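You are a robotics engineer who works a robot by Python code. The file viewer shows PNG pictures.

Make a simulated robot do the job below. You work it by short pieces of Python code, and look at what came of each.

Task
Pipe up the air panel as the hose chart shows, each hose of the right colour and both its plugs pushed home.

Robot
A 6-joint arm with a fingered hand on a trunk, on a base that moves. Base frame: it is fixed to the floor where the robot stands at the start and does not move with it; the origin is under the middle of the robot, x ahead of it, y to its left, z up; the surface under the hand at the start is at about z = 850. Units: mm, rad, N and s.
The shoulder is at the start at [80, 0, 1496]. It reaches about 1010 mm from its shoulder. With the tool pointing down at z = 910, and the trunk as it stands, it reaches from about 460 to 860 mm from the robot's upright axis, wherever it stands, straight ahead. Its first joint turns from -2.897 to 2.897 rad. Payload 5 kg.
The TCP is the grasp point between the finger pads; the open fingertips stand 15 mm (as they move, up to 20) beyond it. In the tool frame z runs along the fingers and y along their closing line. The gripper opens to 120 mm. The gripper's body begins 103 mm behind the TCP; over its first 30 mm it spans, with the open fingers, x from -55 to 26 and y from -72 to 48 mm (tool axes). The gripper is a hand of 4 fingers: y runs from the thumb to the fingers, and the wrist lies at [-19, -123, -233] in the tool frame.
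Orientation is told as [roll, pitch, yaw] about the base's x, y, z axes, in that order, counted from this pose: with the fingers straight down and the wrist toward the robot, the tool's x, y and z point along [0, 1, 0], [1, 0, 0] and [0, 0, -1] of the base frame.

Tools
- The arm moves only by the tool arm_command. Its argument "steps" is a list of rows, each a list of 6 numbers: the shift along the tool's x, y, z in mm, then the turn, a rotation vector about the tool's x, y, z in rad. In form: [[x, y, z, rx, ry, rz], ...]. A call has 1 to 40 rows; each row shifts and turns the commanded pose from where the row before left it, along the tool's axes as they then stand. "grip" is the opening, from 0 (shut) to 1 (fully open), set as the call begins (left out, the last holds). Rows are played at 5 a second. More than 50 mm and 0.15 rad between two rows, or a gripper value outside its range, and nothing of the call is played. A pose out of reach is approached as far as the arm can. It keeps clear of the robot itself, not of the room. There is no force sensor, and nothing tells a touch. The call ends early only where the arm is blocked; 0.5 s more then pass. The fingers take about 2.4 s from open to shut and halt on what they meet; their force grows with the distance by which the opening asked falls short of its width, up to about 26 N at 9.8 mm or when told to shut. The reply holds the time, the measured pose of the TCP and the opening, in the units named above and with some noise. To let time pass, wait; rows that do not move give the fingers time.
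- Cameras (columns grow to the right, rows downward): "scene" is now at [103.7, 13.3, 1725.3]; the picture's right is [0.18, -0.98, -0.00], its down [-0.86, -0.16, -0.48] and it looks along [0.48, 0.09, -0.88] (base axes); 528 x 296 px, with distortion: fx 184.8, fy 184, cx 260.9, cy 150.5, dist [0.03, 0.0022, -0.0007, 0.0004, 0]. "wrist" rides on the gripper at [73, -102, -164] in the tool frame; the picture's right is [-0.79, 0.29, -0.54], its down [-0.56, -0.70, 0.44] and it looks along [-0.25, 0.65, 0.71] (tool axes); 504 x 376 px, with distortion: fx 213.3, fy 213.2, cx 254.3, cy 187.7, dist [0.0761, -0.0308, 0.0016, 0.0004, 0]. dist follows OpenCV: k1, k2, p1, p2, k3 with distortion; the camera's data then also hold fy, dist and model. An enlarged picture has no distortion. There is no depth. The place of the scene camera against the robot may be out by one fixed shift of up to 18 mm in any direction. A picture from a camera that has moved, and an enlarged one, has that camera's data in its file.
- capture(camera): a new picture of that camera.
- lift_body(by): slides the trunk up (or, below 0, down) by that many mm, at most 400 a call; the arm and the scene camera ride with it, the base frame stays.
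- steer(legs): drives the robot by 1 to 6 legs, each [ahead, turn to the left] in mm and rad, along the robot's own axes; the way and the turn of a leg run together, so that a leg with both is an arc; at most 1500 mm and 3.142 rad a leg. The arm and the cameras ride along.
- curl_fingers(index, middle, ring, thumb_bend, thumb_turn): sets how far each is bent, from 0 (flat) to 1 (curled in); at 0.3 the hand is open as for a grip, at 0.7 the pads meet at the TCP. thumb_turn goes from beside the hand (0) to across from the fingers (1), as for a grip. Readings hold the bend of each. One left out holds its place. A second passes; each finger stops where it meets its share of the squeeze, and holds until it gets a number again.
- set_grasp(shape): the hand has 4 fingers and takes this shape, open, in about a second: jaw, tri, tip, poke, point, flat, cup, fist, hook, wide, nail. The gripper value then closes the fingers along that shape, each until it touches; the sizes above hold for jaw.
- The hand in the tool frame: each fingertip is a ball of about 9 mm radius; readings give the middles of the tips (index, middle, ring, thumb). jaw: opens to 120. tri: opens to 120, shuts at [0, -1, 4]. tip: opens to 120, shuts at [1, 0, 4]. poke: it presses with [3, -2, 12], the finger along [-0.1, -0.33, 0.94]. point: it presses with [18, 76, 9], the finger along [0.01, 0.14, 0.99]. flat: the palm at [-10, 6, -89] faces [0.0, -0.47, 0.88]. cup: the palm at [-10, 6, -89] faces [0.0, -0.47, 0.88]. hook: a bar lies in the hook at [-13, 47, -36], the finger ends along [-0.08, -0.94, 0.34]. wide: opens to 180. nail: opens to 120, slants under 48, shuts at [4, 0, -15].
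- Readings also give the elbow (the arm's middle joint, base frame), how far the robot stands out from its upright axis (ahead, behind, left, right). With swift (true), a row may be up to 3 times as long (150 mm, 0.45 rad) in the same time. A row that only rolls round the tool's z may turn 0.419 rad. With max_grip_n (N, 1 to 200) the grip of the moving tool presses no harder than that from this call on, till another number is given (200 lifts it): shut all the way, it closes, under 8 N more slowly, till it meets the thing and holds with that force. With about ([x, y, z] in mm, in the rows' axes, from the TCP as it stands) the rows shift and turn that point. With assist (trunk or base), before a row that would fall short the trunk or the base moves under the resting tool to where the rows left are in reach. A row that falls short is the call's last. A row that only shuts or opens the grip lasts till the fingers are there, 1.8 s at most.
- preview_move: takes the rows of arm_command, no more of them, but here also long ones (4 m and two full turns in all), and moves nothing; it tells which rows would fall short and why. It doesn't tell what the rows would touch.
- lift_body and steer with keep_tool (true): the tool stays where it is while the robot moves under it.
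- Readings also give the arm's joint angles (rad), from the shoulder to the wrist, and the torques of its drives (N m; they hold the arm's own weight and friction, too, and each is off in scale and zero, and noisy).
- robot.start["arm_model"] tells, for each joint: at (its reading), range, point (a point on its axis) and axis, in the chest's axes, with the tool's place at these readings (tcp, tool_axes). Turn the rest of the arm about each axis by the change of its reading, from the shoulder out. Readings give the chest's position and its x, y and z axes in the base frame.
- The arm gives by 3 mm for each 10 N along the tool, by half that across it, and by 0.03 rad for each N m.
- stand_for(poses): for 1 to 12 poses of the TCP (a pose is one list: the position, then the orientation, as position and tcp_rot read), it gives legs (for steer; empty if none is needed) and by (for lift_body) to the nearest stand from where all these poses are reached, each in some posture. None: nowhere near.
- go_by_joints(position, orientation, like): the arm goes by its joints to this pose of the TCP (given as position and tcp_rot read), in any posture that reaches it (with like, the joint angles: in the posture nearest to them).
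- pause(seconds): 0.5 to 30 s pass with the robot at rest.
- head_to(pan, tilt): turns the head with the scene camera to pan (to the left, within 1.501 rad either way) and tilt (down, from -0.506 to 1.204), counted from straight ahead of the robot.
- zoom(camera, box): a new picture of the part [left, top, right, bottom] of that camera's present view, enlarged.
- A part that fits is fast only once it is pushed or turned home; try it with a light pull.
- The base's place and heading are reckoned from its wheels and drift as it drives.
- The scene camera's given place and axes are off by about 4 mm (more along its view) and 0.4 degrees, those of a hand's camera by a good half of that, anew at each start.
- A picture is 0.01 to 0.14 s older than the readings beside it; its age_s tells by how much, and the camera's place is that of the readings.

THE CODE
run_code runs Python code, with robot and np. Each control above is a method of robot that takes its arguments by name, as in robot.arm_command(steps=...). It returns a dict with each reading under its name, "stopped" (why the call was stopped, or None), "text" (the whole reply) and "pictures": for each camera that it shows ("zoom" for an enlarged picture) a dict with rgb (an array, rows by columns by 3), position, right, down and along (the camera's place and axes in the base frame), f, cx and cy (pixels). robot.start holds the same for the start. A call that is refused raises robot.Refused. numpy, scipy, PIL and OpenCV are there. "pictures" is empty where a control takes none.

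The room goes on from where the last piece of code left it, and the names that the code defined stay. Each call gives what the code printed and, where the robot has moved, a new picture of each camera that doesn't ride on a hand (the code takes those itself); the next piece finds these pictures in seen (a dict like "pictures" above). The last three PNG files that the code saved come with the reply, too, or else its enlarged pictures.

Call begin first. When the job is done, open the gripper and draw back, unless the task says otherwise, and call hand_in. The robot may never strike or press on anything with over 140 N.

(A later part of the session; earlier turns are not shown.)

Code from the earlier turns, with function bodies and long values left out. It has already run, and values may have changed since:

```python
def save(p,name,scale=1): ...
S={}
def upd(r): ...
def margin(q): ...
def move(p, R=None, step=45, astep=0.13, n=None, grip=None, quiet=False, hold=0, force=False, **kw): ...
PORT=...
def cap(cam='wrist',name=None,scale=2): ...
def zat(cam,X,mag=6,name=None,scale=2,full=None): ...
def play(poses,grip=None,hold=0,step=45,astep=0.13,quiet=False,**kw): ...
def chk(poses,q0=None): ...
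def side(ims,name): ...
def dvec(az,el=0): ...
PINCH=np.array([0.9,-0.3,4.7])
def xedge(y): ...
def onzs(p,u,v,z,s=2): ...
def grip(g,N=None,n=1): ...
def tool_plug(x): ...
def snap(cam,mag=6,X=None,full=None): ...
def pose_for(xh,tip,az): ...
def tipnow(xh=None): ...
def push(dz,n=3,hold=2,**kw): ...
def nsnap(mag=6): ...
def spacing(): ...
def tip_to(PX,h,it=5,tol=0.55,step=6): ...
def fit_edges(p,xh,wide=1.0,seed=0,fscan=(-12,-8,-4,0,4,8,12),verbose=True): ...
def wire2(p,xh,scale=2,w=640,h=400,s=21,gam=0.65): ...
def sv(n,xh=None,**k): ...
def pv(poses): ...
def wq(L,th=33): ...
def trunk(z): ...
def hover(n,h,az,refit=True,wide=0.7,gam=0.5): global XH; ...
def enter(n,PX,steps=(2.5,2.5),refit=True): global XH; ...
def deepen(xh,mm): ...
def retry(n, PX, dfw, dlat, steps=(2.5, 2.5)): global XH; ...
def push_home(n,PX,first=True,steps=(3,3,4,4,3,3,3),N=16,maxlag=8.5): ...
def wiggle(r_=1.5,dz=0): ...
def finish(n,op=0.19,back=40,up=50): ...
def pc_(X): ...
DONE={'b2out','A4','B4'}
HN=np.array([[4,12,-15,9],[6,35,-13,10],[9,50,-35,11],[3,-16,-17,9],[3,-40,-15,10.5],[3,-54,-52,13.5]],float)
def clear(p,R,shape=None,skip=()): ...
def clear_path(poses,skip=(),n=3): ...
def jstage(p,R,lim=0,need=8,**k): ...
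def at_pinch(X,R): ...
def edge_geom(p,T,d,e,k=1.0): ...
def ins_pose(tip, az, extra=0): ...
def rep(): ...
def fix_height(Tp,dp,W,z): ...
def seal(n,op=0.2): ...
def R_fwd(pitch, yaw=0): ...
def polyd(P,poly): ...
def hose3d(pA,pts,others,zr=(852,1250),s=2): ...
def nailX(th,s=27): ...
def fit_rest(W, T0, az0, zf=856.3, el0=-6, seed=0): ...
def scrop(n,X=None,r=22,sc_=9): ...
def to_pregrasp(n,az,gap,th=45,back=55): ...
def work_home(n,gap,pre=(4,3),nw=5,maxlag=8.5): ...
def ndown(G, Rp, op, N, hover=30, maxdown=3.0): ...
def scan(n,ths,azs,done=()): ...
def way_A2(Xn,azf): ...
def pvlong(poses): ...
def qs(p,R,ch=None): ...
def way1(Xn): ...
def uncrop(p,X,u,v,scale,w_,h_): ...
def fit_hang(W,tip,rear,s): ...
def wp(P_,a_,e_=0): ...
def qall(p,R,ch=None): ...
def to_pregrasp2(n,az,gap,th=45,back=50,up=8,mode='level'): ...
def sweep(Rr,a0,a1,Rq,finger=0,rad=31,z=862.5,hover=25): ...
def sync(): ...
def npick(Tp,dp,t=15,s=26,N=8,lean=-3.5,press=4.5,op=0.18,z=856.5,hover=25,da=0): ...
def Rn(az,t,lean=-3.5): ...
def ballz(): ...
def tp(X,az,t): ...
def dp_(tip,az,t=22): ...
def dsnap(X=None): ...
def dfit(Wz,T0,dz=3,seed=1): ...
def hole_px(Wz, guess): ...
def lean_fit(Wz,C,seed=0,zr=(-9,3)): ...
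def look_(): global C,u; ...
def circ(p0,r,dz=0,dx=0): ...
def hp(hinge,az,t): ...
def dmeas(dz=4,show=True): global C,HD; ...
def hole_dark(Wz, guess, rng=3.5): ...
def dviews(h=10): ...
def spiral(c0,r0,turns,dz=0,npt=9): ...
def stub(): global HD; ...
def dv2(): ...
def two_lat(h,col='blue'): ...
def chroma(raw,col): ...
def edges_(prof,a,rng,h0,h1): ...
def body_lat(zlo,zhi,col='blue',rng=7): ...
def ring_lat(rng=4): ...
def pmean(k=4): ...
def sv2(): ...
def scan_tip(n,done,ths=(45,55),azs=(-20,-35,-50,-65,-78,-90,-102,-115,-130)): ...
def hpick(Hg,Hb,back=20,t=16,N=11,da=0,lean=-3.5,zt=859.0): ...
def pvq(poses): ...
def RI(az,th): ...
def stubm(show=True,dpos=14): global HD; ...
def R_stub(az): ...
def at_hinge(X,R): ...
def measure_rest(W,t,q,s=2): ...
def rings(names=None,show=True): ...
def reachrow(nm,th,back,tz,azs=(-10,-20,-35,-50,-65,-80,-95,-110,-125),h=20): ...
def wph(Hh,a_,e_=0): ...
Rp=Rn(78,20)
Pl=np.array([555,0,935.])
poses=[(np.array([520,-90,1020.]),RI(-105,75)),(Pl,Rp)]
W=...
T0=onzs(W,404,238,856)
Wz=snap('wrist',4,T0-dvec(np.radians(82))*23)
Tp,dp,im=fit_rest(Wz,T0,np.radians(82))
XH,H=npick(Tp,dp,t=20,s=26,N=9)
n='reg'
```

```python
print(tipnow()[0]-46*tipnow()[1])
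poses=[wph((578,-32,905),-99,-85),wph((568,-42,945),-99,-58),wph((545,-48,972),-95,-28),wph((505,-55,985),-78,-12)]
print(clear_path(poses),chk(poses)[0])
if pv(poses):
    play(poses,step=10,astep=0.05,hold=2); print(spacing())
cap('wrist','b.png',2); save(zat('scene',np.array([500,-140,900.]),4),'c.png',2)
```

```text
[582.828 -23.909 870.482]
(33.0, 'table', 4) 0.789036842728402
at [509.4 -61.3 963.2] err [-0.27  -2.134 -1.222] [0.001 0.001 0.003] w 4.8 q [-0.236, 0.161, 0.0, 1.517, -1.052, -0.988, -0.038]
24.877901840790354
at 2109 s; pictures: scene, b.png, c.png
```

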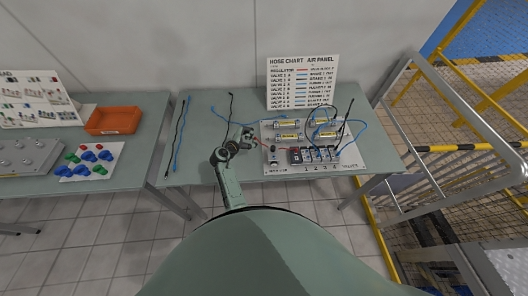

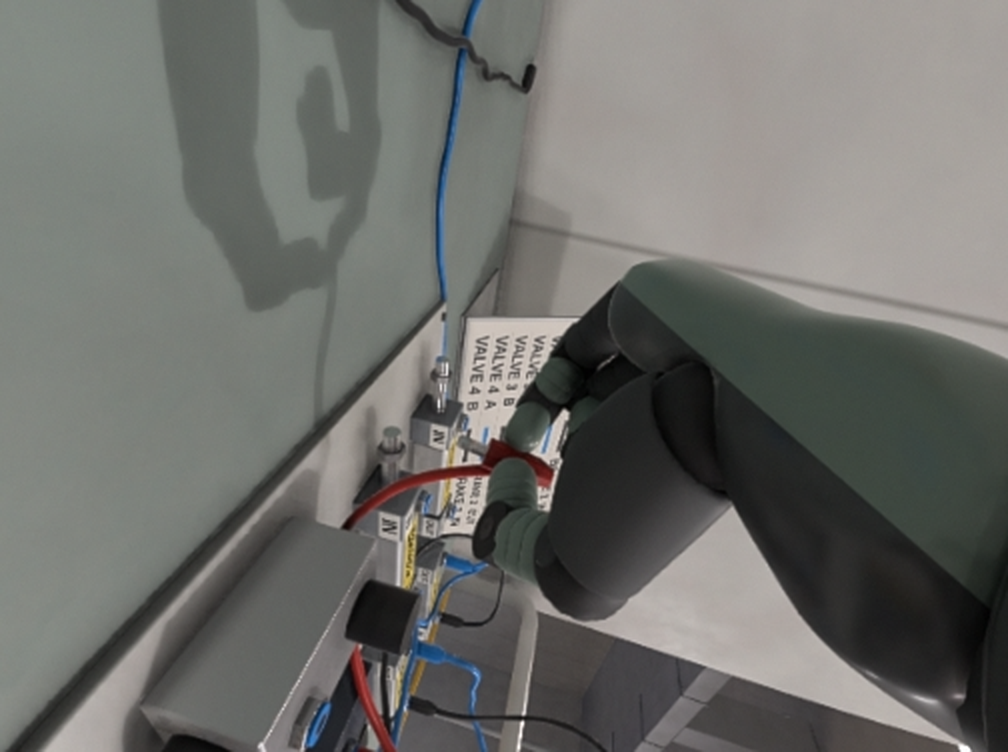

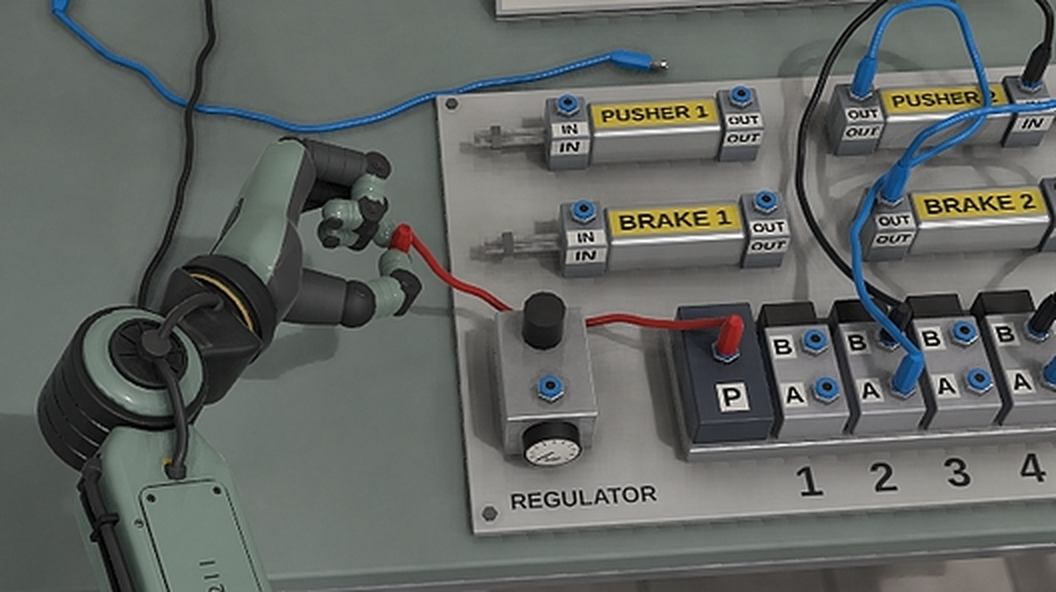

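```python
poses=[wph((480,-75,992),-62,-15),wph((455,-100,1000),-42,-15),wph((432,-128,1000),-30,-12)]
print(clear_path(poses),chk(poses)[0])
if pv(poses):
    for q_ in poses:
        play([q_],step=7,astep=0.05,hold=1,quiet=True); print('%.1f'%spacing())
        if spacing()<24: break
cap('wrist','b.png',2); save(zat('scene',np.array([500,-140,900.]),4),'c.png',2)
```

```text
(42.8, 'knob', 4) 0.6526168748849066
25.5
25.5
25.5
at 2114 s; pictures: scene, b.png, c.png
```

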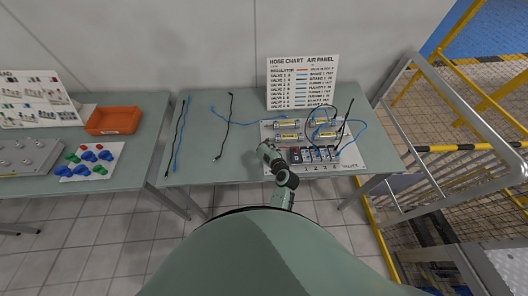

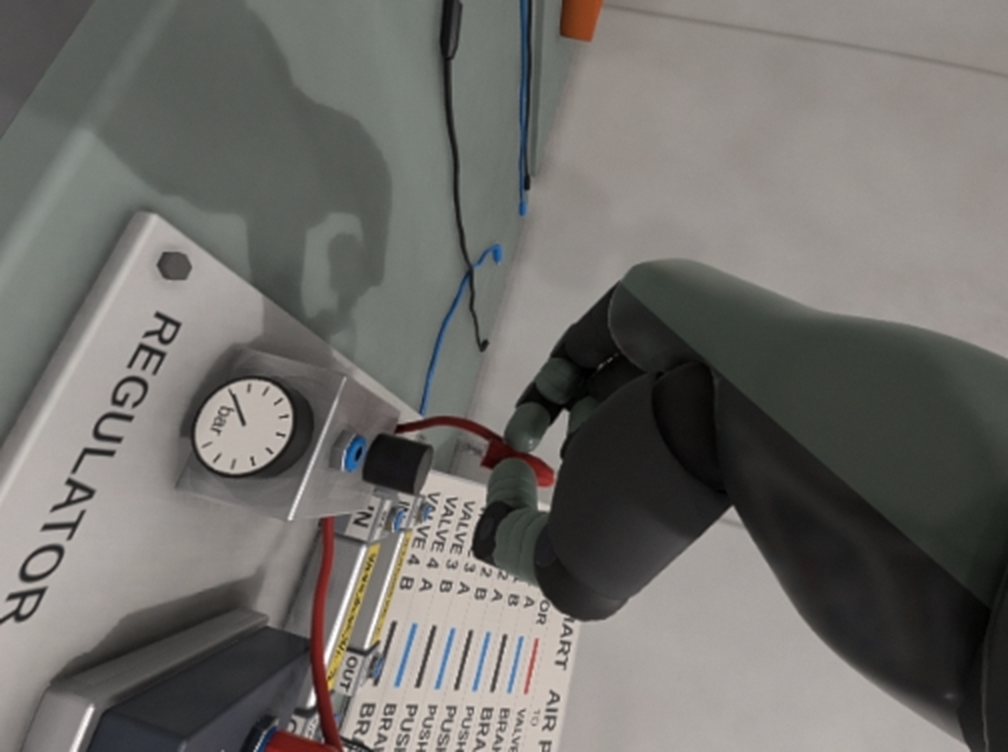

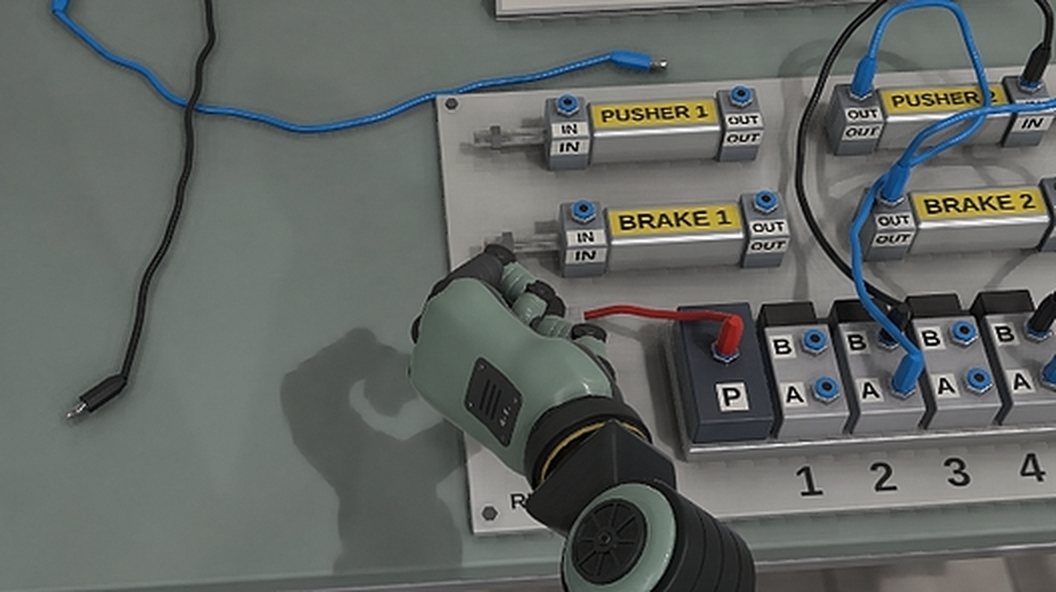

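```python
H=nsnap(); XH=fit_edges(H,XH,wide=1.2)
q_=wp(PORT[n]+[0,0,26],-26,0); print(clear_path([q_]),clear(*wp(PORT[n]+[0,0,-8.5],-26,0),skip=(n,)),chk([q_,wp(PORT[n]+[0,0,-10],-26,0)]))
if pv([q_]):
    play([q_],step=6,astep=0.05,hold=1); PX=hover(n,12,np.radians(-26))
```

```text
tip [29.5 -4.9 -3. ] th,yaw,roll [ 16.2  -2.7 -16.5] facing 5.1 s 27.6 off [-1.4 -0.3  4.9] k -1.8 | alt 61.6@5.1 59.8@4.4 59.1@2.2 58.7@2.8 56.1@2.0 49.8@8.8
(34.1, 'knob', 1) [(19.5, 'knob', 0), (51.9, 'valves', 4), (70.0, 'panel', 4)] (np.float64(0.16564480521194014), array([ 0.537, -0.153,  0.   ,  1.647,  1.369, -0.754, -2.836]))
at [ 431.5 -143.9  967.3] err [-0.138 -3.328 -1.339] [-0.     0.003 -0.001] w 4.3 q [0.546, -0.164, 0.0, 1.761, 1.262, -0.789, -2.69]
at [ 432.4 -138.5  953.5] spacing 25.5 [5.8, 9.4, -14.3] [3.2, -15.8, -16.8]
tip [27.7 -4.8 -2.8] th,yaw,roll [16.  -2.7 27.8] facing 5.3 s 25.9 off [-1.6 -0.4  5.6] k -1.9 | alt 70.1@5.3 70.0@5.5 69.9@5.1 69.0@5.5 61.1@9.0 60.9@8.6
ring ends -6.7 6.2 width 12.9 centre -0.25 z-range (np.float64(-2.3), np.float64(-0.3)) elev 2.6
tip rel [ 1.305  1.42  12.528] dir [-0.003 -0.    -1.   ]
at 2117 s; pictures: scene, a.png
```

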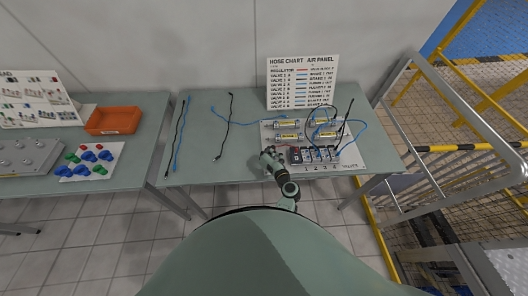

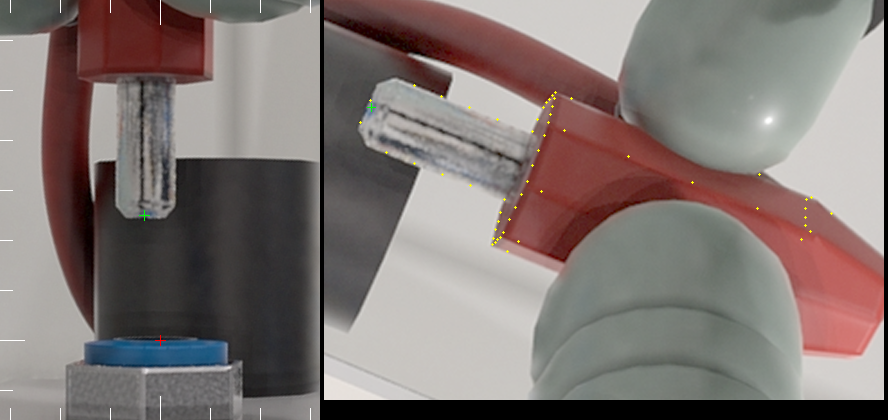

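```python
XH=deepen(XH,1.8); PX=PORT[n]+S['sv']['lat']*-0.3
tip_to(PX,3.5); pm=pmean(5); e=PX-(pm+S['R']@XH[:3]); print(e); fw=S['sv']['fw']; lat=S['sv']['lat']
if np.linalg.norm(e[:2])>0.5: move(S['pc']+np.r_[e[:2],0]*0.8,hold=2,quiet=True)
side([sv(n,XH)],'a.png')
```

```text
tip rel [0.23  0.105 3.3  ] dir [-0.005  0.001 -1.   ] its 4
[-0.13  -0.145 -3.32 ]
at 2121 s; pictures: scene, a.png
```

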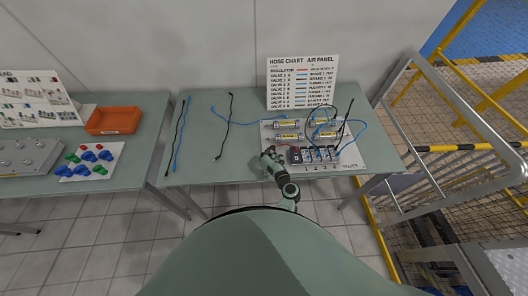

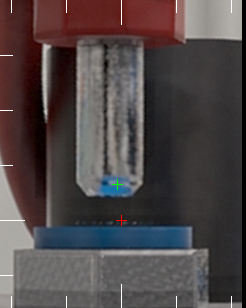

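```python
move(S['pc']+lat*0.2,quiet=True); ims=[]
for dz in (2.5,2.5,2.5):
    push(dz,n=2,hold=1); ims.append(sv(n,None))
    if spacing()<24 or S['p'][2]-S['pc'][2]>3.5: break
side(ims,'a.png')
```

```text
p [ 431.3 -140.2  942.4] lag [ 1.359 -2.101 -1.578] [5.8, 9.4, -14.3] [3.2, -15.8, -16.8] tq 8.35 10.41 
p [ 430.  -140.1  940.9] lag [ 0.059 -2.001 -0.578] [5.8, 9.4, -14.3] [3.2, -15.8, -16.8] tq 7.38 10.19 
p [ 430.4 -139.3  938.6] lag [ 0.459 -1.201 -0.378] [5.8, 9.4, -14.3] [2.9, -14.6, -17.1] tq 7.8 9.54
at 2124 s; pictures: scene, a.png
```

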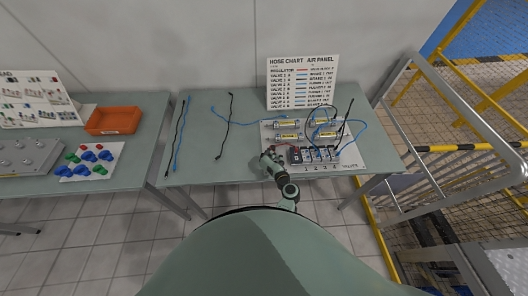

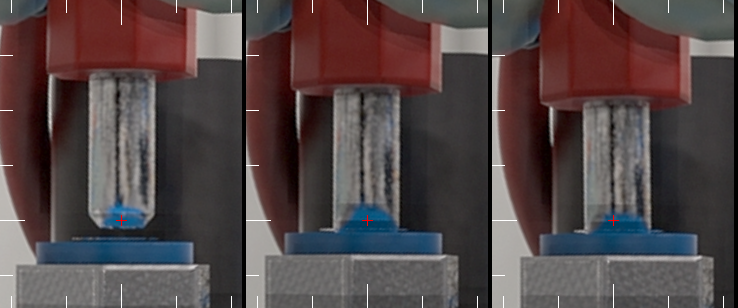

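```python
ims=[]
for dz in (2.5,2.5,2.5,2.0,2.0):
    push(dz,n=2,hold=1); ims.append(sv(n,None)); print('  spacing %.1f'%spacing(),S['r']['joint angles'][6])
    if spacing()<23.5 or S['p'][2]-S['pc'][2]>3.2: break
side(ims,'a.png')
```

```text
p [ 428.4 -140.   937.3] lag [-1.541 -1.901  0.822] [5.8, 9.4, -14.3] [2.9, -14.6, -17.1] tq 6.73 8.71 
  spacing 24.3 -2.812
p [ 429.2 -141.5  934.6] lag [-0.741 -3.401  0.622] [5.8, 9.4, -14.3] [2.9, -14.6, -17.1] tq 6.24 8.68 
  spacing 24.3 -2.824
p [ 429.7 -141.4  932.4] lag [-0.241 -3.301  0.922] [5.8, 9.4, -14.3] [2.9, -14.6, -17.1] tq 5.51 7.26 
  spacing 24.3 -2.836
p [ 428.1 -139.7  931.3] lag [-1.841 -1.601  1.822] [5.8, 9.4, -14.3] [2.9, -14.6, -17.1] tq 3.7 6.63 
  spacing 24.3 -2.843
p [ 428.9 -140.   928.6] lag [-1.041 -1.901  1.122] [5.8, 9.4, -14.3] [2.9, -14.6, -17.1] tq 4.18 5.83 
  spacing 24.3 -2.85
at 2128 s; pictures: scene, a.png
```

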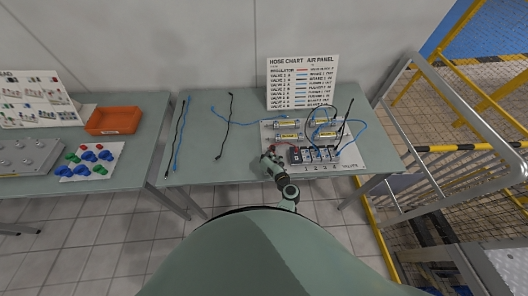

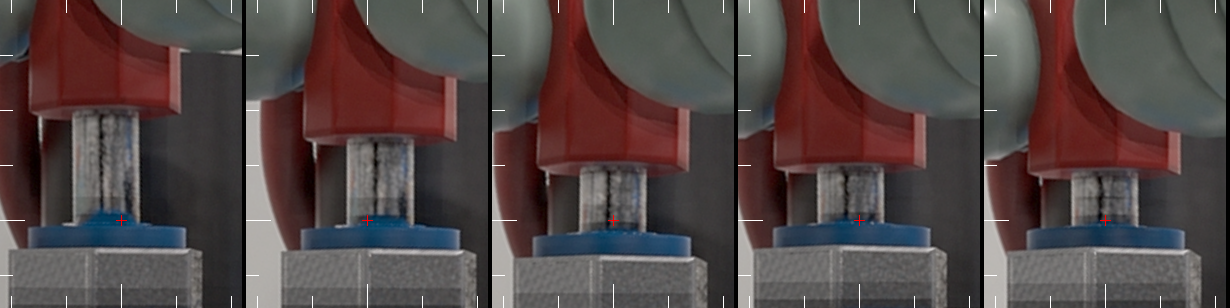

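```python
push(-2.5,n=2,hold=1); grip(0.17,None,0); ims=[sv(n,None,z1=36)]; side(ims,'a.png')
scan_tip('reg',set(),ths=(40,45),azs=(5,-5,-15,-25,-35,-45))
for az_ in (5,-5,-15,-25): 
    Rg=RI(az_,45); print(az_,chk([(PORT[n]+[0,0,25]-Rg@PINCH,Rg)]))
```

```text
p [ 429.4 -139.8  928.8] lag [-0.541 -1.701 -1.178] [5.8, 9.4, -14.3] [2.9, -14.6, -17.1] tq 6.25 8.25 
grip 0.17 w 22.0 [4.7, 19.8, -13.7] [2.9, -20.5, -15.9]
reg set() 40 5:20 knob | -5:22 knob | -15:20 knob | -25:17 knob | -35:15 knob | -45:12 knob
reg set() 45 5:19 knob | -5:22 knob | -15:20 knob | -25:17 knob | -35:15 knob | -45:13 knob
5 (np.float64(0.34321398731284525), array([ 0.645,  0.196,  0.   ,  1.578,  0.977, -1.664, -2.417]))
-5 (np.float64(0.3815971764221473), array([ 0.624,  0.114,  0.   ,  1.683,  0.938, -1.522, -2.288]))
-15 (np.float64(0.48280515768015153), array([ 0.586,  0.04 ,  0.   ,  1.773,  0.87 , -1.369, -2.147]))
-25 (np.float64(0.5325935813148974), array([ 0.529, -0.024,  0.   ,  1.845,  0.767, -1.209, -1.981]))
at 2130 s; pictures: scene, a.png
```

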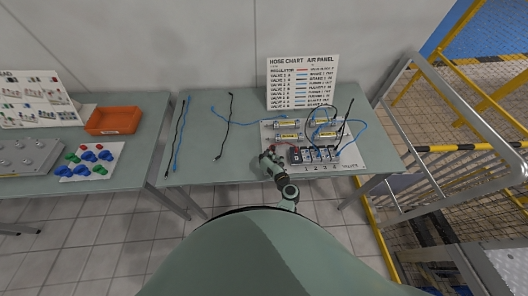

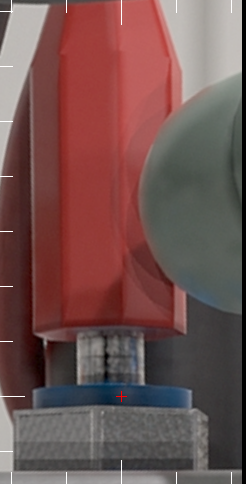

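```python
az=-8; to_pregrasp2(n,np.radians(az),5.0)
side([sv(n,None,z1=42,lat_r=26,ppm=9)],'a.png')
```

```text
(35.5, 'knob', 0) [(47.3, 'knob', 0), (34.3, 'knob', 0), (21.3, 'knob', 0)]
5 ok
grip 0.2 w 24.2 [1.8, 17.8, 4.1] [0.0, -20.3, 2.6]
servo left [-0.668 -0.232  0.189] [-0.002 -0.    -0.002] its 1
at 2140 s; pictures: scene, a.png
```

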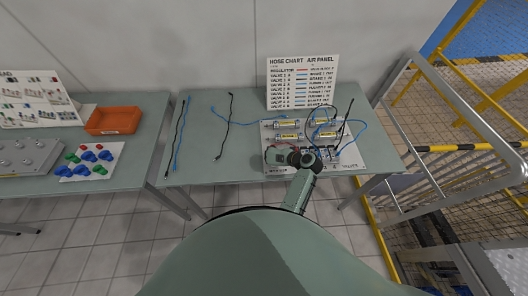

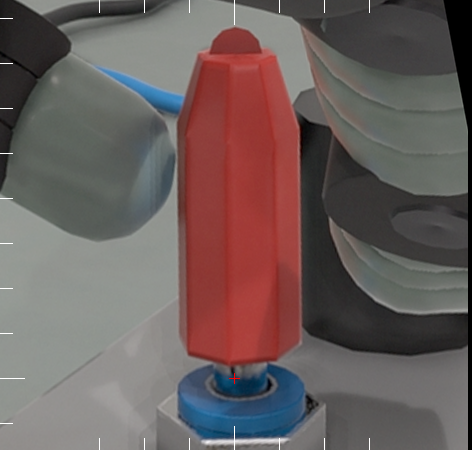

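```python
h=dvec(np.radians(az)); move(S['pc']+h*0.8-S['sv']['lat']*0.5,hold=1,quiet=True); grip(0,16,2); print('spacing %.1f'%spacing())
z0=S['p'][2]; ims=[sv(n,None,z1=26)]
for dz in (3,3): push(dz,n=2,hold=1)
move(S['pc']-h*1.0,quiet=True); ims.append(sv(n,None,z1=26))
for i in range(3):
    lag=S['p'][2]-S['pc'][2]; wiggle(2.0,1.5 if lag<7.5 else 0.5); ims.append(sv(n,None,z1=26))
    if spacing()<23: break
print('travel %.1f'%(z0-S['p'][2]),spacing()); side(ims,'a.png')
```

```text
grip 0 w 11.0 [1.8, 13.3, 5.3] [0.3, -12.6, 2.8]
spacing 26.1
p [ 417.2 -136.8  937.8] lag [-0.857 -1.463  0.663] [1.8, 13.3, 5.3] [0.3, -12.6, 2.8] tq 11.66 8.66 
p [ 418.2 -136.5  937.6] lag [ 0.143 -1.163  3.463] [1.8, 13.3, 5.3] [-1.5, -13.4, 2.9] tq 9.09 6.11 
p [ 418.9 -138.2  937.3] lag [ 1.833 -3.002  4.663] [1.8, 13.3, 4.0] [0.2, -13.1, 3.0] tq 8.51 6.27 
p [ 417.6 -137.9  936.1] lag [ 0.533 -2.702  4.963] [1.8, 13.3, 4.0] [0.2, -13.1, 3.0] tq 7.52 5.04 
p [ 418.  -138.6  935.6] lag [ 0.933 -3.402  5.963] [1.8, 13.3, 4.0] [0.2, -13.1, 3.0] tq 7.97 5.73 
travel 2.7 26.467338362593242
at 2153 s; pictures: scene, a.png
```

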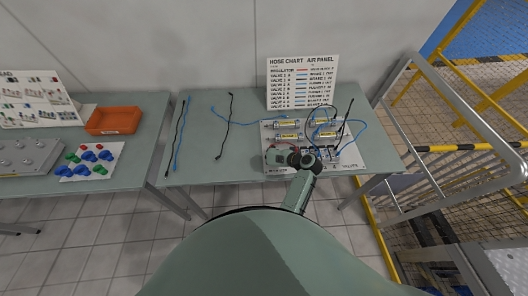

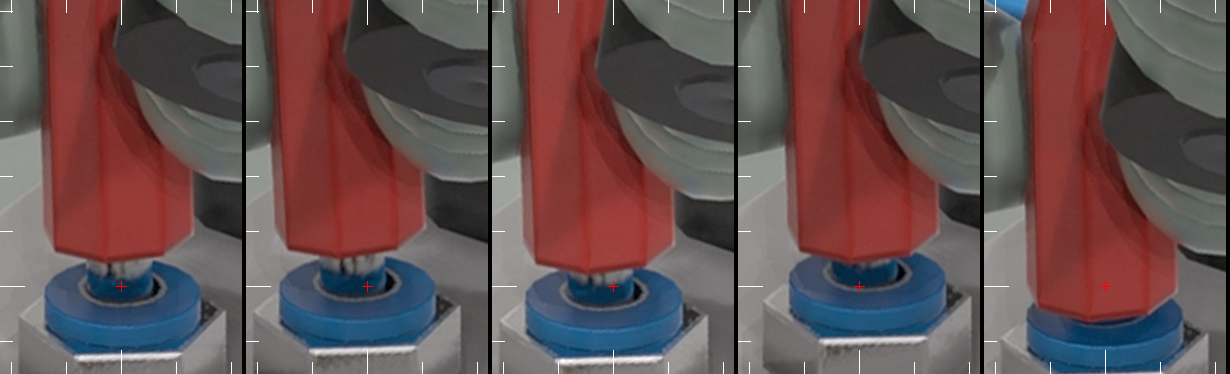

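```python
move(S['pc']+S['sv']['lat']*0.8,quiet=True); ims=[]
for i in range(3):
    lag=S['p'][2]-S['pc'][2]; wiggle(2.0,1.5 if lag<6.5 else 0.5); ims.append(sv(n,None,z1=26))
    if spacing()<23: break
print('travel %.1f'%(z0-S['p'][2]),spacing()); side(ims,'a.png')
```

```text
p [ 417.3 -139.7  933.5] lag [-0.075 -3.764  5.363] [1.8, 13.3, 4.0] [0.2, -13.1, 3.0] tq 7.44 4.81 
p [ 416.1 -139.2  932. ] lag [-1.275 -3.264  5.363] [1.8, 13.3, 4.0] [0.2, -13.1, 3.0] tq 6.15 4.17 
p [ 417.9 -139.6  931.5] lag [ 0.525 -3.664  6.363] [1.8, 13.3, 4.0] [0.2, -13.1, 3.0] tq 5.41 3.22 
travel 6.8 26.467338362593242
at 2159 s; pictures: scene, a.png
```

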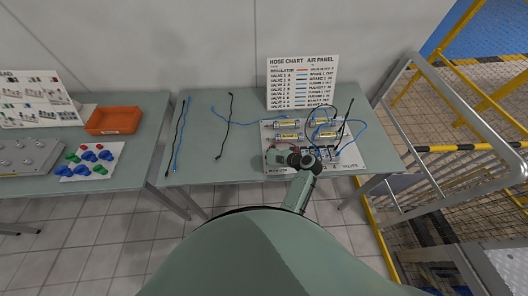

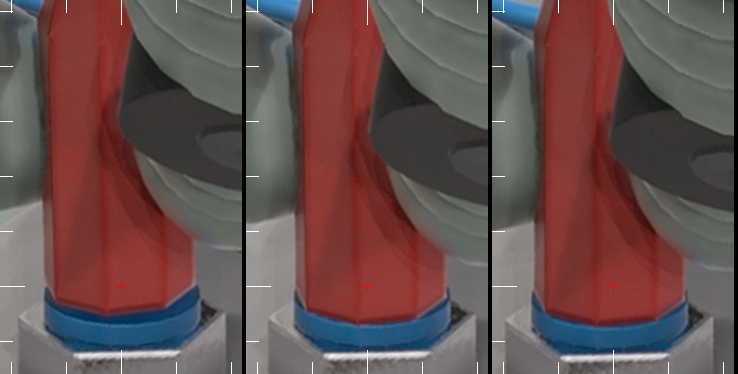

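```python
ims=seal(n); side(ims,'a.png'); z=S['Rc'][:,2]; move(S['pc']-z*35,step=10,quiet=True)
poses=[(np.array([430,-60,1020.]),RI(-50,60)),(np.array([500,170,1020.]),RI(-100,85))]
print(clear_path(poses),chk(poses)[0])
if pv(poses): play(poses,step=30,astep=0.12)
save(zat('scene',np.array([520,-250,900.]),4),'b.png',2)
```

```text
p [ 418.2 -137.9  933. ] lag [ 0.825 -1.964 -0.5  ] [1.8, 13.3, 4.0] [1.0, -12.5, 3.0] tq 12.34 8.82 
p [ 418.  -137.3  934.3] lag [ 0.625 -1.364 -1.7  ] [2.5, 12.6, 4.1] [2.3, -13.8, 3.0] tq 15.36 10.65 
p [ 418.3 -137.5  934.2] lag [ 0.925 -1.564 -0.3  ] [2.5, 12.6, 4.1] [2.3, -13.8, 3.0] tq 15.28 11.24 
p [ 416.8 -138.4  931.2] lag [-0.575 -2.464  3.7  ] [1.8, 13.3, 5.2] [0.1, -13.2, 2.9] tq 8.76 5.83 
p [ 416.9 -138.3  931.7] lag [-0.475 -2.364  1.   ] [1.8, 13.3, 5.2] [1.0, -13.6, 3.3] tq 11.66 7.66 
grip 0.2 w 25.1 [1.2, 20.4, 5.9] [0.2, -21.8, 2.7]
(12.2, 'port reg', 3) 0.4571135812590317
at [ 499.4  167.6 1018.9] err [-0.6 -2.4 -1.1] [-0.004 -0.    -0.002] w 25.1 q [-0.382, 0.389, 0.0, 1.689, -0.393, -1.548, 0.433]
at 2170 s; pictures: scene, a.png, b.png
```

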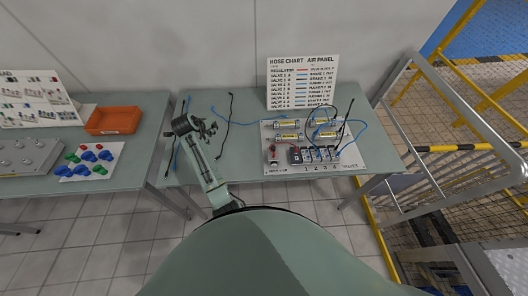

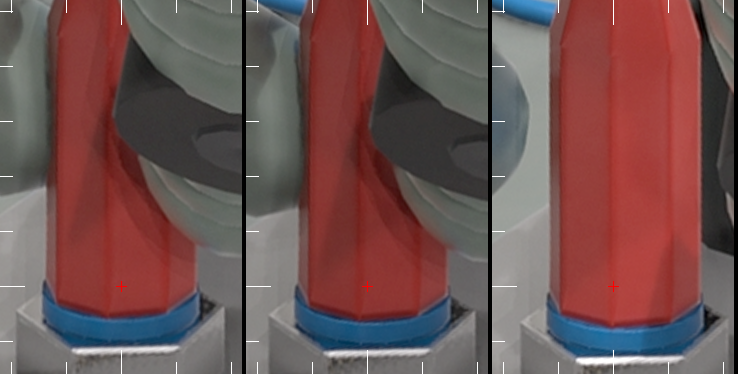

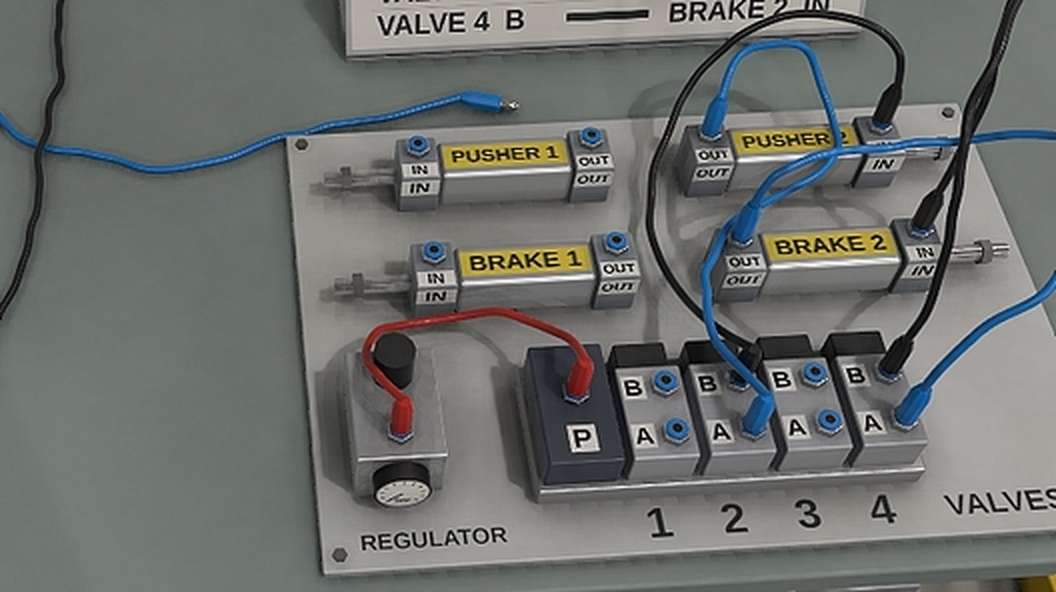

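```python
print(DONE)
def scan_nail(nm,done,ths=(17,28),azs=(15,0,-10,-20,-35,-50,-65,-80,-95,-110,-125),h=-8.0):
    old=set(DONE); DONE.update(done)
    for th_ in ths:
        x=XH.copy(); mid=np.array([4.2,-2.8,-15.5]); x[3]=np.radians(th_); x[4]=0; x[:3]=mid+[-1.6,0,5.5]+tool_plug(x)[1]*26.5; row=[]
        for az_ in azs:
            c=clear(*pose_for(x,PORT[nm]+[0,0,h],np.radians(az_)),shape='nail',skip=(nm,))[0]; row.append('%d:%.0f %s'%(az_,c[0],c[1].replace('port ','')))
        print('nail',nm,done,th_,' | '.join(row))
    DONE.clear(); DONE.update(old)
AZ=(15,0,-10,-20,-35,-50,-65,-80,-95,-110,-125)
for nm,done in (('A3',[]),('A3',['B3']),('B3',[]),('B3',['A3']),('A1',['A3','B3']),('A1',['B1']),('B1',[]),('B1',['A1']),('p1out',[]),('p1in',['p1out']),('b1out',[]),('b1in',['b1out'])):
    scan_nail(nm,done); scan_tip(nm,done,ths=(45,),azs=AZ); print()
```

```text
{'A4', 'p2in', 'B4', 'P', 'reg', 'p2out', 'B2', 'A2', 'b2out', 'b2in'}
nail A3 [] 17 15:-3 A4 | 0:-5 A4 | -10:-5 A2 | -20:-6 A2 | -35:-9 A2 | -50:-1 B2 | -65:-11 B2 | -80:-4 B2 | -95:1 B2 | -110:2 B2 | -125:-6 valves
nail A3 [] 28 15:-3 A4 | 0:-5 A4 | -10:-5 A2 | -20:-6 A2 | -35:-9 A2 | -50:-2 B2 | -65:-11 B2 | -80:-3 B2 | -95:1 B2 | -110:3 B2 | -125:6 A2
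A3 [] 45 15:1 A4 | 0:7 A2 | -10:2 A2 | -20:-2 A2 | -35:-6 A2 | -50:-4 A2 | -65:-3 B2 | -80:-6 B2 | -95:2 B2 | -110:10 valves | -125:7 A2

nail A3 ['B3'] 17 15:-3 A4 | 0:-5 A4 | -10:-5 A2 | -20:-6 A2 | -35:-9 A2 | -50:-1 B2 | -65:-11 B2 | -80:-5 B3 | -95:-10 B3 | -110:-10 B3 | -125:-6 valves
nail A3 ['B3'] 28 15:-3 A4 | 0:-5 A4 | -10:-5 A2 | -20:-6 A2 | -35:-9 A2 | -50:-2 B2 | -65:-11 B2 | -80:-4 B3 | -95:-10 B3 | -110:-10 B3 | -125:-2 B3
A3 ['B3'] 45 15:1 A4 | 0:7 A2 | -10:2 A2 | -20:-2 A2 | -35:-6 A2 | -50:-4 A2 | -65:-3 B2 | -80:-6 B2 | -95:-4 B3 | -110:-10 B3 | -125:-10 B3

nail B3 [] 17 15:-9 A2 | 0:-14 A4 | -10:-12 A4 | -20:-6 B2 | -35:-8 B2 | -50:2 B2 | -65:10 A3 | -80:9 A3 | -95:-5 A2 | -110:-14 A2 | -125:-6 valves
nail B3 [] 28 15:-9 A2 | 0:-10 A2 | -10:-8 A4 | -20:-6 B2 | -35:-8 B2 | -50:3 B2 | -65:11 B2 | -80:10 A3 | -95:-2 A2 | -110:-8 A2 | -125:-4 A2
B3 [] 45 15:1 B4 | 0:-6 A2 | -10:-6 A2 | -20:-2 B2 | -35:-5 B2 | -50:-4 B2 | -65:7 B2 | -80:10 valves | -95:10 valves | -110:10 valves | -125:7 B2

nail B3 ['A3'] 17 15:-9 A2 | 0:-14 A4 | -10:-12 A4 | -20:-6 B2 | -35:-8 B2 | -50:2 B2 | -65:-4 A3 | -80:-10 A3 | -95:-10 A3 | -110:-14 A2 | -125:-6 valves
nail B3 ['A3'] 28 15:-9 A2 | 0:-10 A2 | -10:-8 A4 | -20:-6 B2 | -35:-8 B2 | -50:3 B2 | -65:-4 A3 | -80:-10 A3 | -95:-10 A3 | -110:-8 A2 | -125:-4 A2
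B3 ['A3'] 45 15:1 B4 | 0:-6 A2 | -10:-6 A2 | -20:-2 B2 | -35:-5 B2 | -50:-10 A3 | -65:-10 A3 | -80:-6 A3 | -95:2 A3 | -110:7 A3 | -125:7 B2

nail A1 ['A3', 'B3'] 17 15:-3 A2 | 0:-5 A2 | -10:-2 A2 | -20:4 A2 | -35:10 P | -50:-4 P | -65:-7 P | -80:2 P | -95:-7 P | -110:-0 reg | -125:-20 reg
nail A1 ['A3', 'B3'] 28 15:-3 A2 | 0:-6 A2 | -10:-2 A2 | -20:3 A2 | -35:10 P | -50:-4 P | -65:-6 P | -80:2 P | -95:-3 P | -110:6 P | -125:-0 reg
A1 ['A3', 'B3'] 45 15:1 A2 | 0:8 A2 | -10:11 valves | -20:11 valves | -35:11 valves | -50:7 P | -65:-3 P | -80:-1 P | -95:11 valves | -110:11 valves | -125:11 valves

nail A1 ['B1'] 17 15:-3 A2 | 0:-5 A2 | -10:-2 A2 | -20:4 A2 | -35:10 P | -50:-4 P | -65:-7 P | -80:-5 B1 | -95:-10 B1 | -110:-10 B1 | -125:-20 reg
nail A1 ['B1'] 28 15:-3 A2 | 0:-6 A2 | -10:-2 A2 | -20:3 A2 | -35:10 P | -50:-4 P | -65:-6 P | -80:-4 B1 | -95:-10 B1 | -110:-10 B1 | -125:-2 B1
A1 ['B1'] 45 15:1 A2 | 0:8 A2 | -10:11 valves | -20:11 valves | -35:11 valves | -50:7 P | -65:-3 P | -80:-1 P | -95:-4 B1 | -110:-10 B1 | -125:-10 B1

nail B1 [] 17 15:-3 B2 | 0:-14 A2 | -10:-12 A2 | -20:-11 P | -35:-10 P | -50:5 P | -65:2 P | -80:9 A1 | -95:9 A1 | -110:-20 reg | -125:-20 reg
nail B1 [] 28 15:-3 B2 | 0:-8 A2 | -10:-8 A2 | -20:-11 P | -35:-10 P | -50:5 P | -65:2 P | -80:10 A1 | -95:10 A1 | -110:4 reg | -125:-4 knob
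B1 [] 45 15:1 B2 | 0:8 B2 | -10:10 P | -20:1 P | -35:-5 P | -50:-3 P | -65:10 P | -80:10 valves | -95:10 valves | -110:10 valves | -125:10 valves

nail B1 ['A1'] 17 15:-3 B2 | 0:-14 A2 | -10:-12 A2 | -20:-11 P | -35:-10 P | -50:5 P | -65:-4 A1 | -80:-10 A1 | -95:-10 A1 | -110:-20 reg | -125:-20 reg
nail B1 ['A1'] 28 15:-3 B2 | 0:-8 A2 | -10:-8 A2 | -20:-11 P | -35:-10 P | -50:5 P | -65:-4 A1 | -80:-10 A1 | -95:-10 A1 | -110:-3 A1 | -125:-4 knob
B1 ['A1'] 45 15:1 B2 | 0:8 B2 | -10:10 P | -20:1 P | -35:-5 P | -50:-10 A1 | -65:-10 A1 | -80:-7 A1 | -95:2 A1 | -110:7 A1 | -125:9 A1

nail p1out [] 17 15:-15 b2 | 0:-14 valves | -10:-22 valves | -20:-22 valves | -35:-22 valves | -50:-22 valves | -65:2 valves | -80:-6 b1 | -95:-10 b1rod | -110:14 p1rod | -125:-9 p1rod
nail p1out [] 28 15:13 p1 | 0:7 valves | -10:6 valves | -20:-3 B2 | -35:5 B1 | -50:0 P | -65:16 valves | -80:16 p1 | -95:17 p1 | -110:17 p1 | -125:16 p1
p1out [] 45 15:10 p1 | 0:10 p1 | -10:10 p1 | -20:10 p1 | -35:10 p1 | -50:10 p1 | -65:10 p1 | -80:11 p1 | -95:11 p1 | -110:11 p1 | -125:11 p1

nail p1in ['p1out'] 17 15:-10 b1 | 0:-14 valves | -10:-22 valves | -20:-22 valves | -35:-14 reg | -50:-22 reg | -65:15 reg | -80:16 p1 | -95:16 p1 | -110:16 p1 | -125:16 p1
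nail p1in ['p1out'] 28 15:16 p1 | 0:7 valves | -10:7 valves | -20:7 valves | -35:2 knob | -50:-19 knob | -65:17 p1 | -80:17 p1 | -95:17 p1 | -110:17 p1 | -125:17 p1
p1in ['p1out'] 45 15:11 p1 | 0:11 p1 | -10:11 p1 | -20:11 p1 | -35:11 p1 | -50:11 p1 | -65:11 p1 | -80:11 p1 | -95:11 p1 | -110:11 p1 | -125:11 p1

nail b1out [] 17 15:-22 valves | 0:-22 valves | -10:-20 valves | -20:-8 valves | -35:-2 valves | -50:-9 valves | -65:2 valves | -80:-22 reg | -95:-22 knob | -110:13 reg | -125:-9 b1rod
nail b1out [] 28 15:-19 B4 | 0:1 A3 | -10:6 valves | -20:9 A2 | -35:13 b1 | -50:9 valves | -65:16 valves | -80:-6 reg | -95:-21 knob | -110:17 b1 | -125:16 b1
b1out [] 45 15:10 b1 | 0:10 b1 | -10:10 b1 | -20:10 b1 | -35:10 b1 | -50:10 b1 | -65:10 b1 | -80:11 b1 | -95:11 b1 | -110:11 b1 | -125:10 b1

nail b1in ['b1out'] 17 15:-22 valves | 0:-22 valves | -10:-20 valves | -20:-8 valves | -35:-5 reg | -50:-15 reg | -65:-5 knob | -80:16 b1 | -95:16 b1 | -110:16 b1 | -125:16 b1
nail b1in ['b1out'] 28 15:4 B1 | 0:6 A1 | -10:7 valves | -20:10 valves | -35:11 reg | -50:8 reg | -65:11 knob | -80:17 b1 | -95:17 b1 | -110:17 b1 | -125:17 b1
b1in ['b1out'] 45 15:11 b1 | 0:11 b1 | -10:11 b1 | -20:11 b1 | -35:11 b1 | -50:11 b1 | -65:11 b1 | -80:11 b1 | -95:11 b1 | -110:11 b1 | -125:11 b1
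at 2170 s; pictures: none, as the robot has not moved
```

```python
AZ2=(-50,-58,-65,-72,-80,-88,-95,-102,-110,-118,-125,-133,-140)
scan_nail('p1out',['p1in','A3','B3'],ths=(17,22,28),azs=AZ2); print()
scan_nail('b1out',['p1in','p1out','b1in','A3','B3','B1','A1'],ths=(17,22,28),azs=AZ2); print()
scan_nail('b1out',['p1in','p1out','A3','B3','B1','A1'],ths=(17,22,28),azs=AZ2); print()
scan_nail('b1in',['p1in','p1out','b1out','A3','B3','B1','A1'],ths=(17,22),azs=AZ2); print()
print(xedge(0),xedge(200),xedge(380))
move(np.array([520,-60,1130.]),step=40,quiet=True)
Z=zat('scene',np.array([620,200,850.]),3.2); save(Z,'a.png',2)
```

```text
nail p1out ['p1in', 'A3', 'B3'] 17 -50:-22 valves | -58:-20 valves | -65:2 valves | -72:7 reg | -80:-6 b1 | -88:-9 b1rod | -95:-10 b1rod | -102:4 b1rod | -110:4 p1in | -118:-8 p1rod | -125:-9 p1rod | -133:6 p1in | -140:15 p1
nail p1out ['p1in', 'A3', 'B3'] 22 -50:-12 valves | -58:-12 valves | -65:5 valves | -72:7 reg | -80:2 b1 | -88:6 b1 | -95:6 b1rod | -102:14 b1rod | -110:10 p1in | -118:4 p1in | -125:4 p1in | -133:11 p1in | -140:15 p1
nail p1out ['p1in', 'A3', 'B3'] 28 -50:0 P | -58:6 valves | -65:16 valves | -72:16 p1 | -80:16 p1 | -88:17 p1 | -95:17 p1 | -102:17 p1 | -110:17 p1 | -118:14 p1in | -125:13 p1in | -133:16 p1 | -140:16 p1

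nail b1out ['p1in', 'p1out', 'b1in', 'A3', 'B3', 'B1', 'A1'] 17 -50:-9 valves | -58:-18 valves | -65:2 valves | -72:-6 reg | -80:-22 reg | -88:-22 reg | -95:-22 knob | -102:-14 reg | -110:4 b1in | -118:-8 b1rod | -125:-9 b1rod | -133:6 b1in | -140:9 p1rod
nail b1out ['p1in', 'p1out', 'b1in', 'A3', 'B3', 'B1', 'A1'] 22 -50:-5 valves | -58:-11 valves | -65:5 valves | -72:-4 reg | -80:-12 reg | -88:-19 knob | -95:-22 knob | -102:-9 reg | -110:10 b1in | -118:4 b1in | -125:4 b1in | -133:11 b1in | -140:10 p1out
nail b1out ['p1in', 'p1out', 'b1in', 'A3', 'B3', 'B1', 'A1'] 28 -50:9 valves | -58:7 valves | -65:16 valves | -72:10 reg | -80:-6 reg | -88:-18 knob | -95:-21 knob | -102:-6 knob | -110:17 b1 | -118:14 b1in | -125:13 b1in | -133:16 b1 | -140:12 p1out

nail b1out ['p1in', 'p1out', 'A3', 'B3', 'B1', 'A1'] 17 -50:-9 valves | -58:-18 valves | -65:2 valves | -72:-6 reg | -80:-22 reg | -88:-22 reg | -95:-22 knob | -102:-14 reg | -110:13 reg | -118:-8 b1rod | -125:-9 b1rod | -133:11 b1rod | -140:9 p1rod
nail b1out ['p1in', 'p1out', 'A3', 'B3', 'B1', 'A1'] 22 -50:-5 valves | -58:-11 valves | -65:5 valves | -72:-4 reg | -80:-12 reg | -88:-19 knob | -95:-22 knob | -102:-9 reg | -110:15 reg | -118:7 b1rod | -125:6 b1rod | -133:15 b1 | -140:10 p1out
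nail b1out ['p1in', 'p1out', 'A3', 'B3', 'B1', 'A1'] 28 -50:9 valves | -58:7 valves | -65:16 valves | -72:10 reg | -80:-6 reg | -88:-18 knob | -95:-21 knob | -102:-6 knob | -110:17 b1 | -118:16 b1 | -125:16 b1 | -133:16 b1 | -140:12 p1out

nail b1in ['p1in', 'p1out', 'b1out', 'A3', 'B3', 'B1', 'A1'] 17 -50:-15 reg | -58:-9 reg | -65:-5 knob | -72:4 knob | -80:16 b1 | -88:16 b1 | -95:16 b1 | -102:16 b1 | -110:16 b1 | -118:16 b1 | -125:16 b1 | -133:16 b1 | -140:10 p1in
nail b1in ['p1in', 'p1out', 'b1out', 'A3', 'B3', 'B1', 'A1'] 22 -50:-9 reg | -58:-5 reg | -65:2 knob | -72:8 knob | -80:16 b1 | -88:16 b1 | -95:16 b1 | -102:16 b1 | -110:16 b1 | -118:16 b1 | -125:16 b1 | -133:16 b1 | -140:10 p1in

333.5643568610771 348.102237651171 361.1863303622555
at 2173 s; pictures: scene, a.png
```

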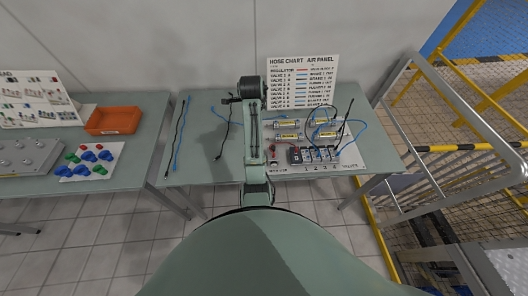

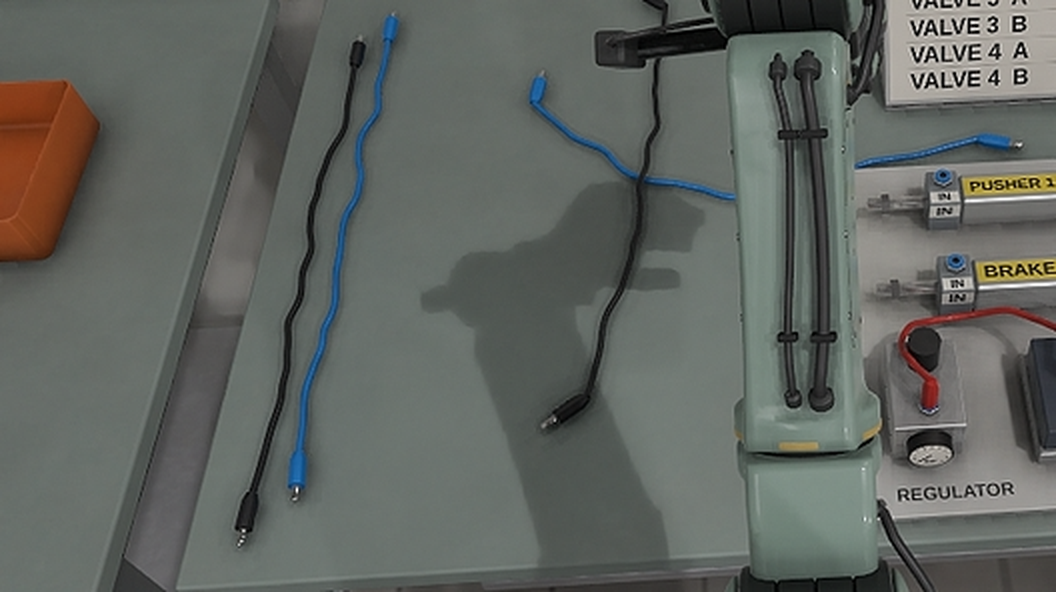

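```python
Hg=onzs(Z,590,397,855); Hb=onzs(Z,603,335,854); print(Hg,Hb,onzs(Z,635,250,854),onzs(Z,543,428,856))
for ov in (30,40,50):
  for az_ in (-140,-160,-175):
    row=[]
    for th_ in (45,52):
        X=np.array([xedge(170)+5-ov,170,831.]); R_=RI(az_,th_); p_=X-R_@PINCH; qs=qall(p_,R_); row.append((clear(p_,R_,shape='tip')[0],round(margin(qs[0]),2) if qs else None))
    print(ov,az_,row)
print(pc_([xedge(170)+5,170,0]))
```

```text
[499.505 140.633 855.   ] [563.87  128.069 854.   ] [656.974  95.941 854.   ] [473.251 180.501 856.   ]
30 -140 [((-10.0, 'table', 1), np.float64(0.16)), ((-10.0, 'table', 1), np.float64(0.11))]
30 -160 [((-6.2, 'table', 2), None), ((-3.3, 'table', 1), np.float64(0.1))]
30 -175 [((-6.2, 'table', 2), None), ((-2.3, 'table', 2), None)]
40 -140 [((-6.2, 'table', 2), np.float64(0.12)), ((-2.3, 'table', 2), np.float64(0.09))]
40 -160 [((-6.2, 'table', 2), None), ((-2.3, 'table', 2), np.float64(0.05))]
40 -175 [((-6.2, 'table', 2), None), ((-1.7, 'table', 2), None)]
50 -140 [((-6.2, 'table', 2), np.float64(0.08)), ((-2.3, 'table', 2), np.float64(0.07))]
50 -160 [((-6.1, 'table', 2), None), ((-1.4, 'table', 2), np.float64(0.01))]
50 -175 [((0.3, 'table', 2), None), ((4.9, 'table', 2), np.float64(0.03))]
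[[-110.883  421.029    0.   ]]
at 2173 s; pictures: none, as the robot has not moved
```

```python
T0=np.array([473.3,180.5,856.]); Rp=Rn(123,19); Pl=T0-dvec(np.radians(123))*26-dvec(np.radians(33))*-30+[0,0,80]
poses=[(Pl+[0,0,40],Rp),(Pl,Rp)]; print(clear_path(poses),chk(poses))
if pv(poses):
    play(poses,step=35,astep=0.12,hold=1); upd(robot.set_grasp(shape='nail')); grip(0.18,9,0)
    Wz=snap('wrist',4,T0-dvec(np.radians(123))*23); Tp,dp,im=fit_rest(Wz,T0,np.radians(123)); side([im],'a.png')
print(HN.round(0))
```

```text
(73.3, 'table', 3) (np.float64(0.30862645085125906), array([-0.038,  0.402,  0.   ,  1.335,  0.609, -1.258, -0.458]))
at [512.2 173.  934.8] err [-0.421 -2.034 -1.2  ] [-0.001  0.003  0.004] w 25.1 q [-0.037, 0.405, 0.0, 1.332, 0.611, -1.262, -0.461]
grip 0.18 w 22.6 [3.9, 20.2, -14.8] [2.9, -21.1, -16.2]
T [473.597 180.526 856.067] az 124.0 el -1.0 score 59.5
[[  4.  12. -15.   9.]
 [  6.  35. -13.  10.]
 [  9.  50. -35.  11.]
 [  3. -16. -17.   9.]
 [  3. -40. -15.  10.]
 [  3. -54. -52.  14.]]
at 2179 s; pictures: scene, a.png
```

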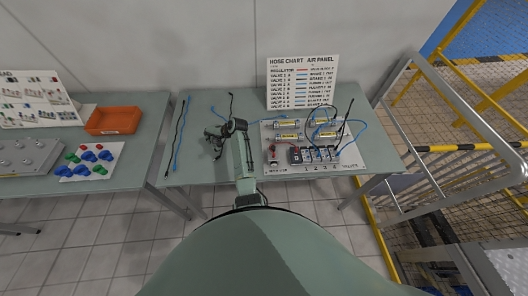

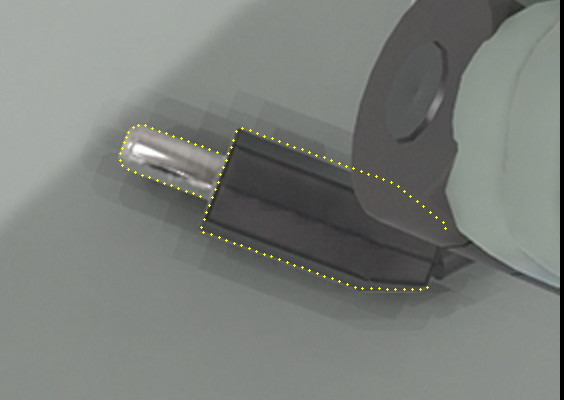

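```python
XH,H=npick(Tp,dp,t=19,s=26,N=9); side([wire2(H,XH,1.8,560,400,gam=0.5)],'a.png')
```

```text
grip 0.18 w 22.1 [3.9, 20.2, -14.8] [2.9, -21.1, -16.2]
servo left [-0.467  0.751 -1.386] [ 0.001  0.004 -0.003] its 2
down [-1.333 -2.251  4.586] lag 7.6 tips z [863.193 863.302]
grip 0 w 8.9 [4.8, 10.6, -15.2] [4.0, -16.4, -19.0]
spacing 27.3
lifted, spacing 28.1
tip [29.6 -6.8 -2. ] th,yaw,roll [20.6 -6.  -2.5] facing 2.8 s 28.7 off [-1.1 -0.2  2.9] k -2.5 | alt 62.6@2.7 62.3@3.3 62.2@2.4 61.9@1.5 61.5@1.8 53.1@-6.2
at 2192 s; pictures: scene, a.png
```

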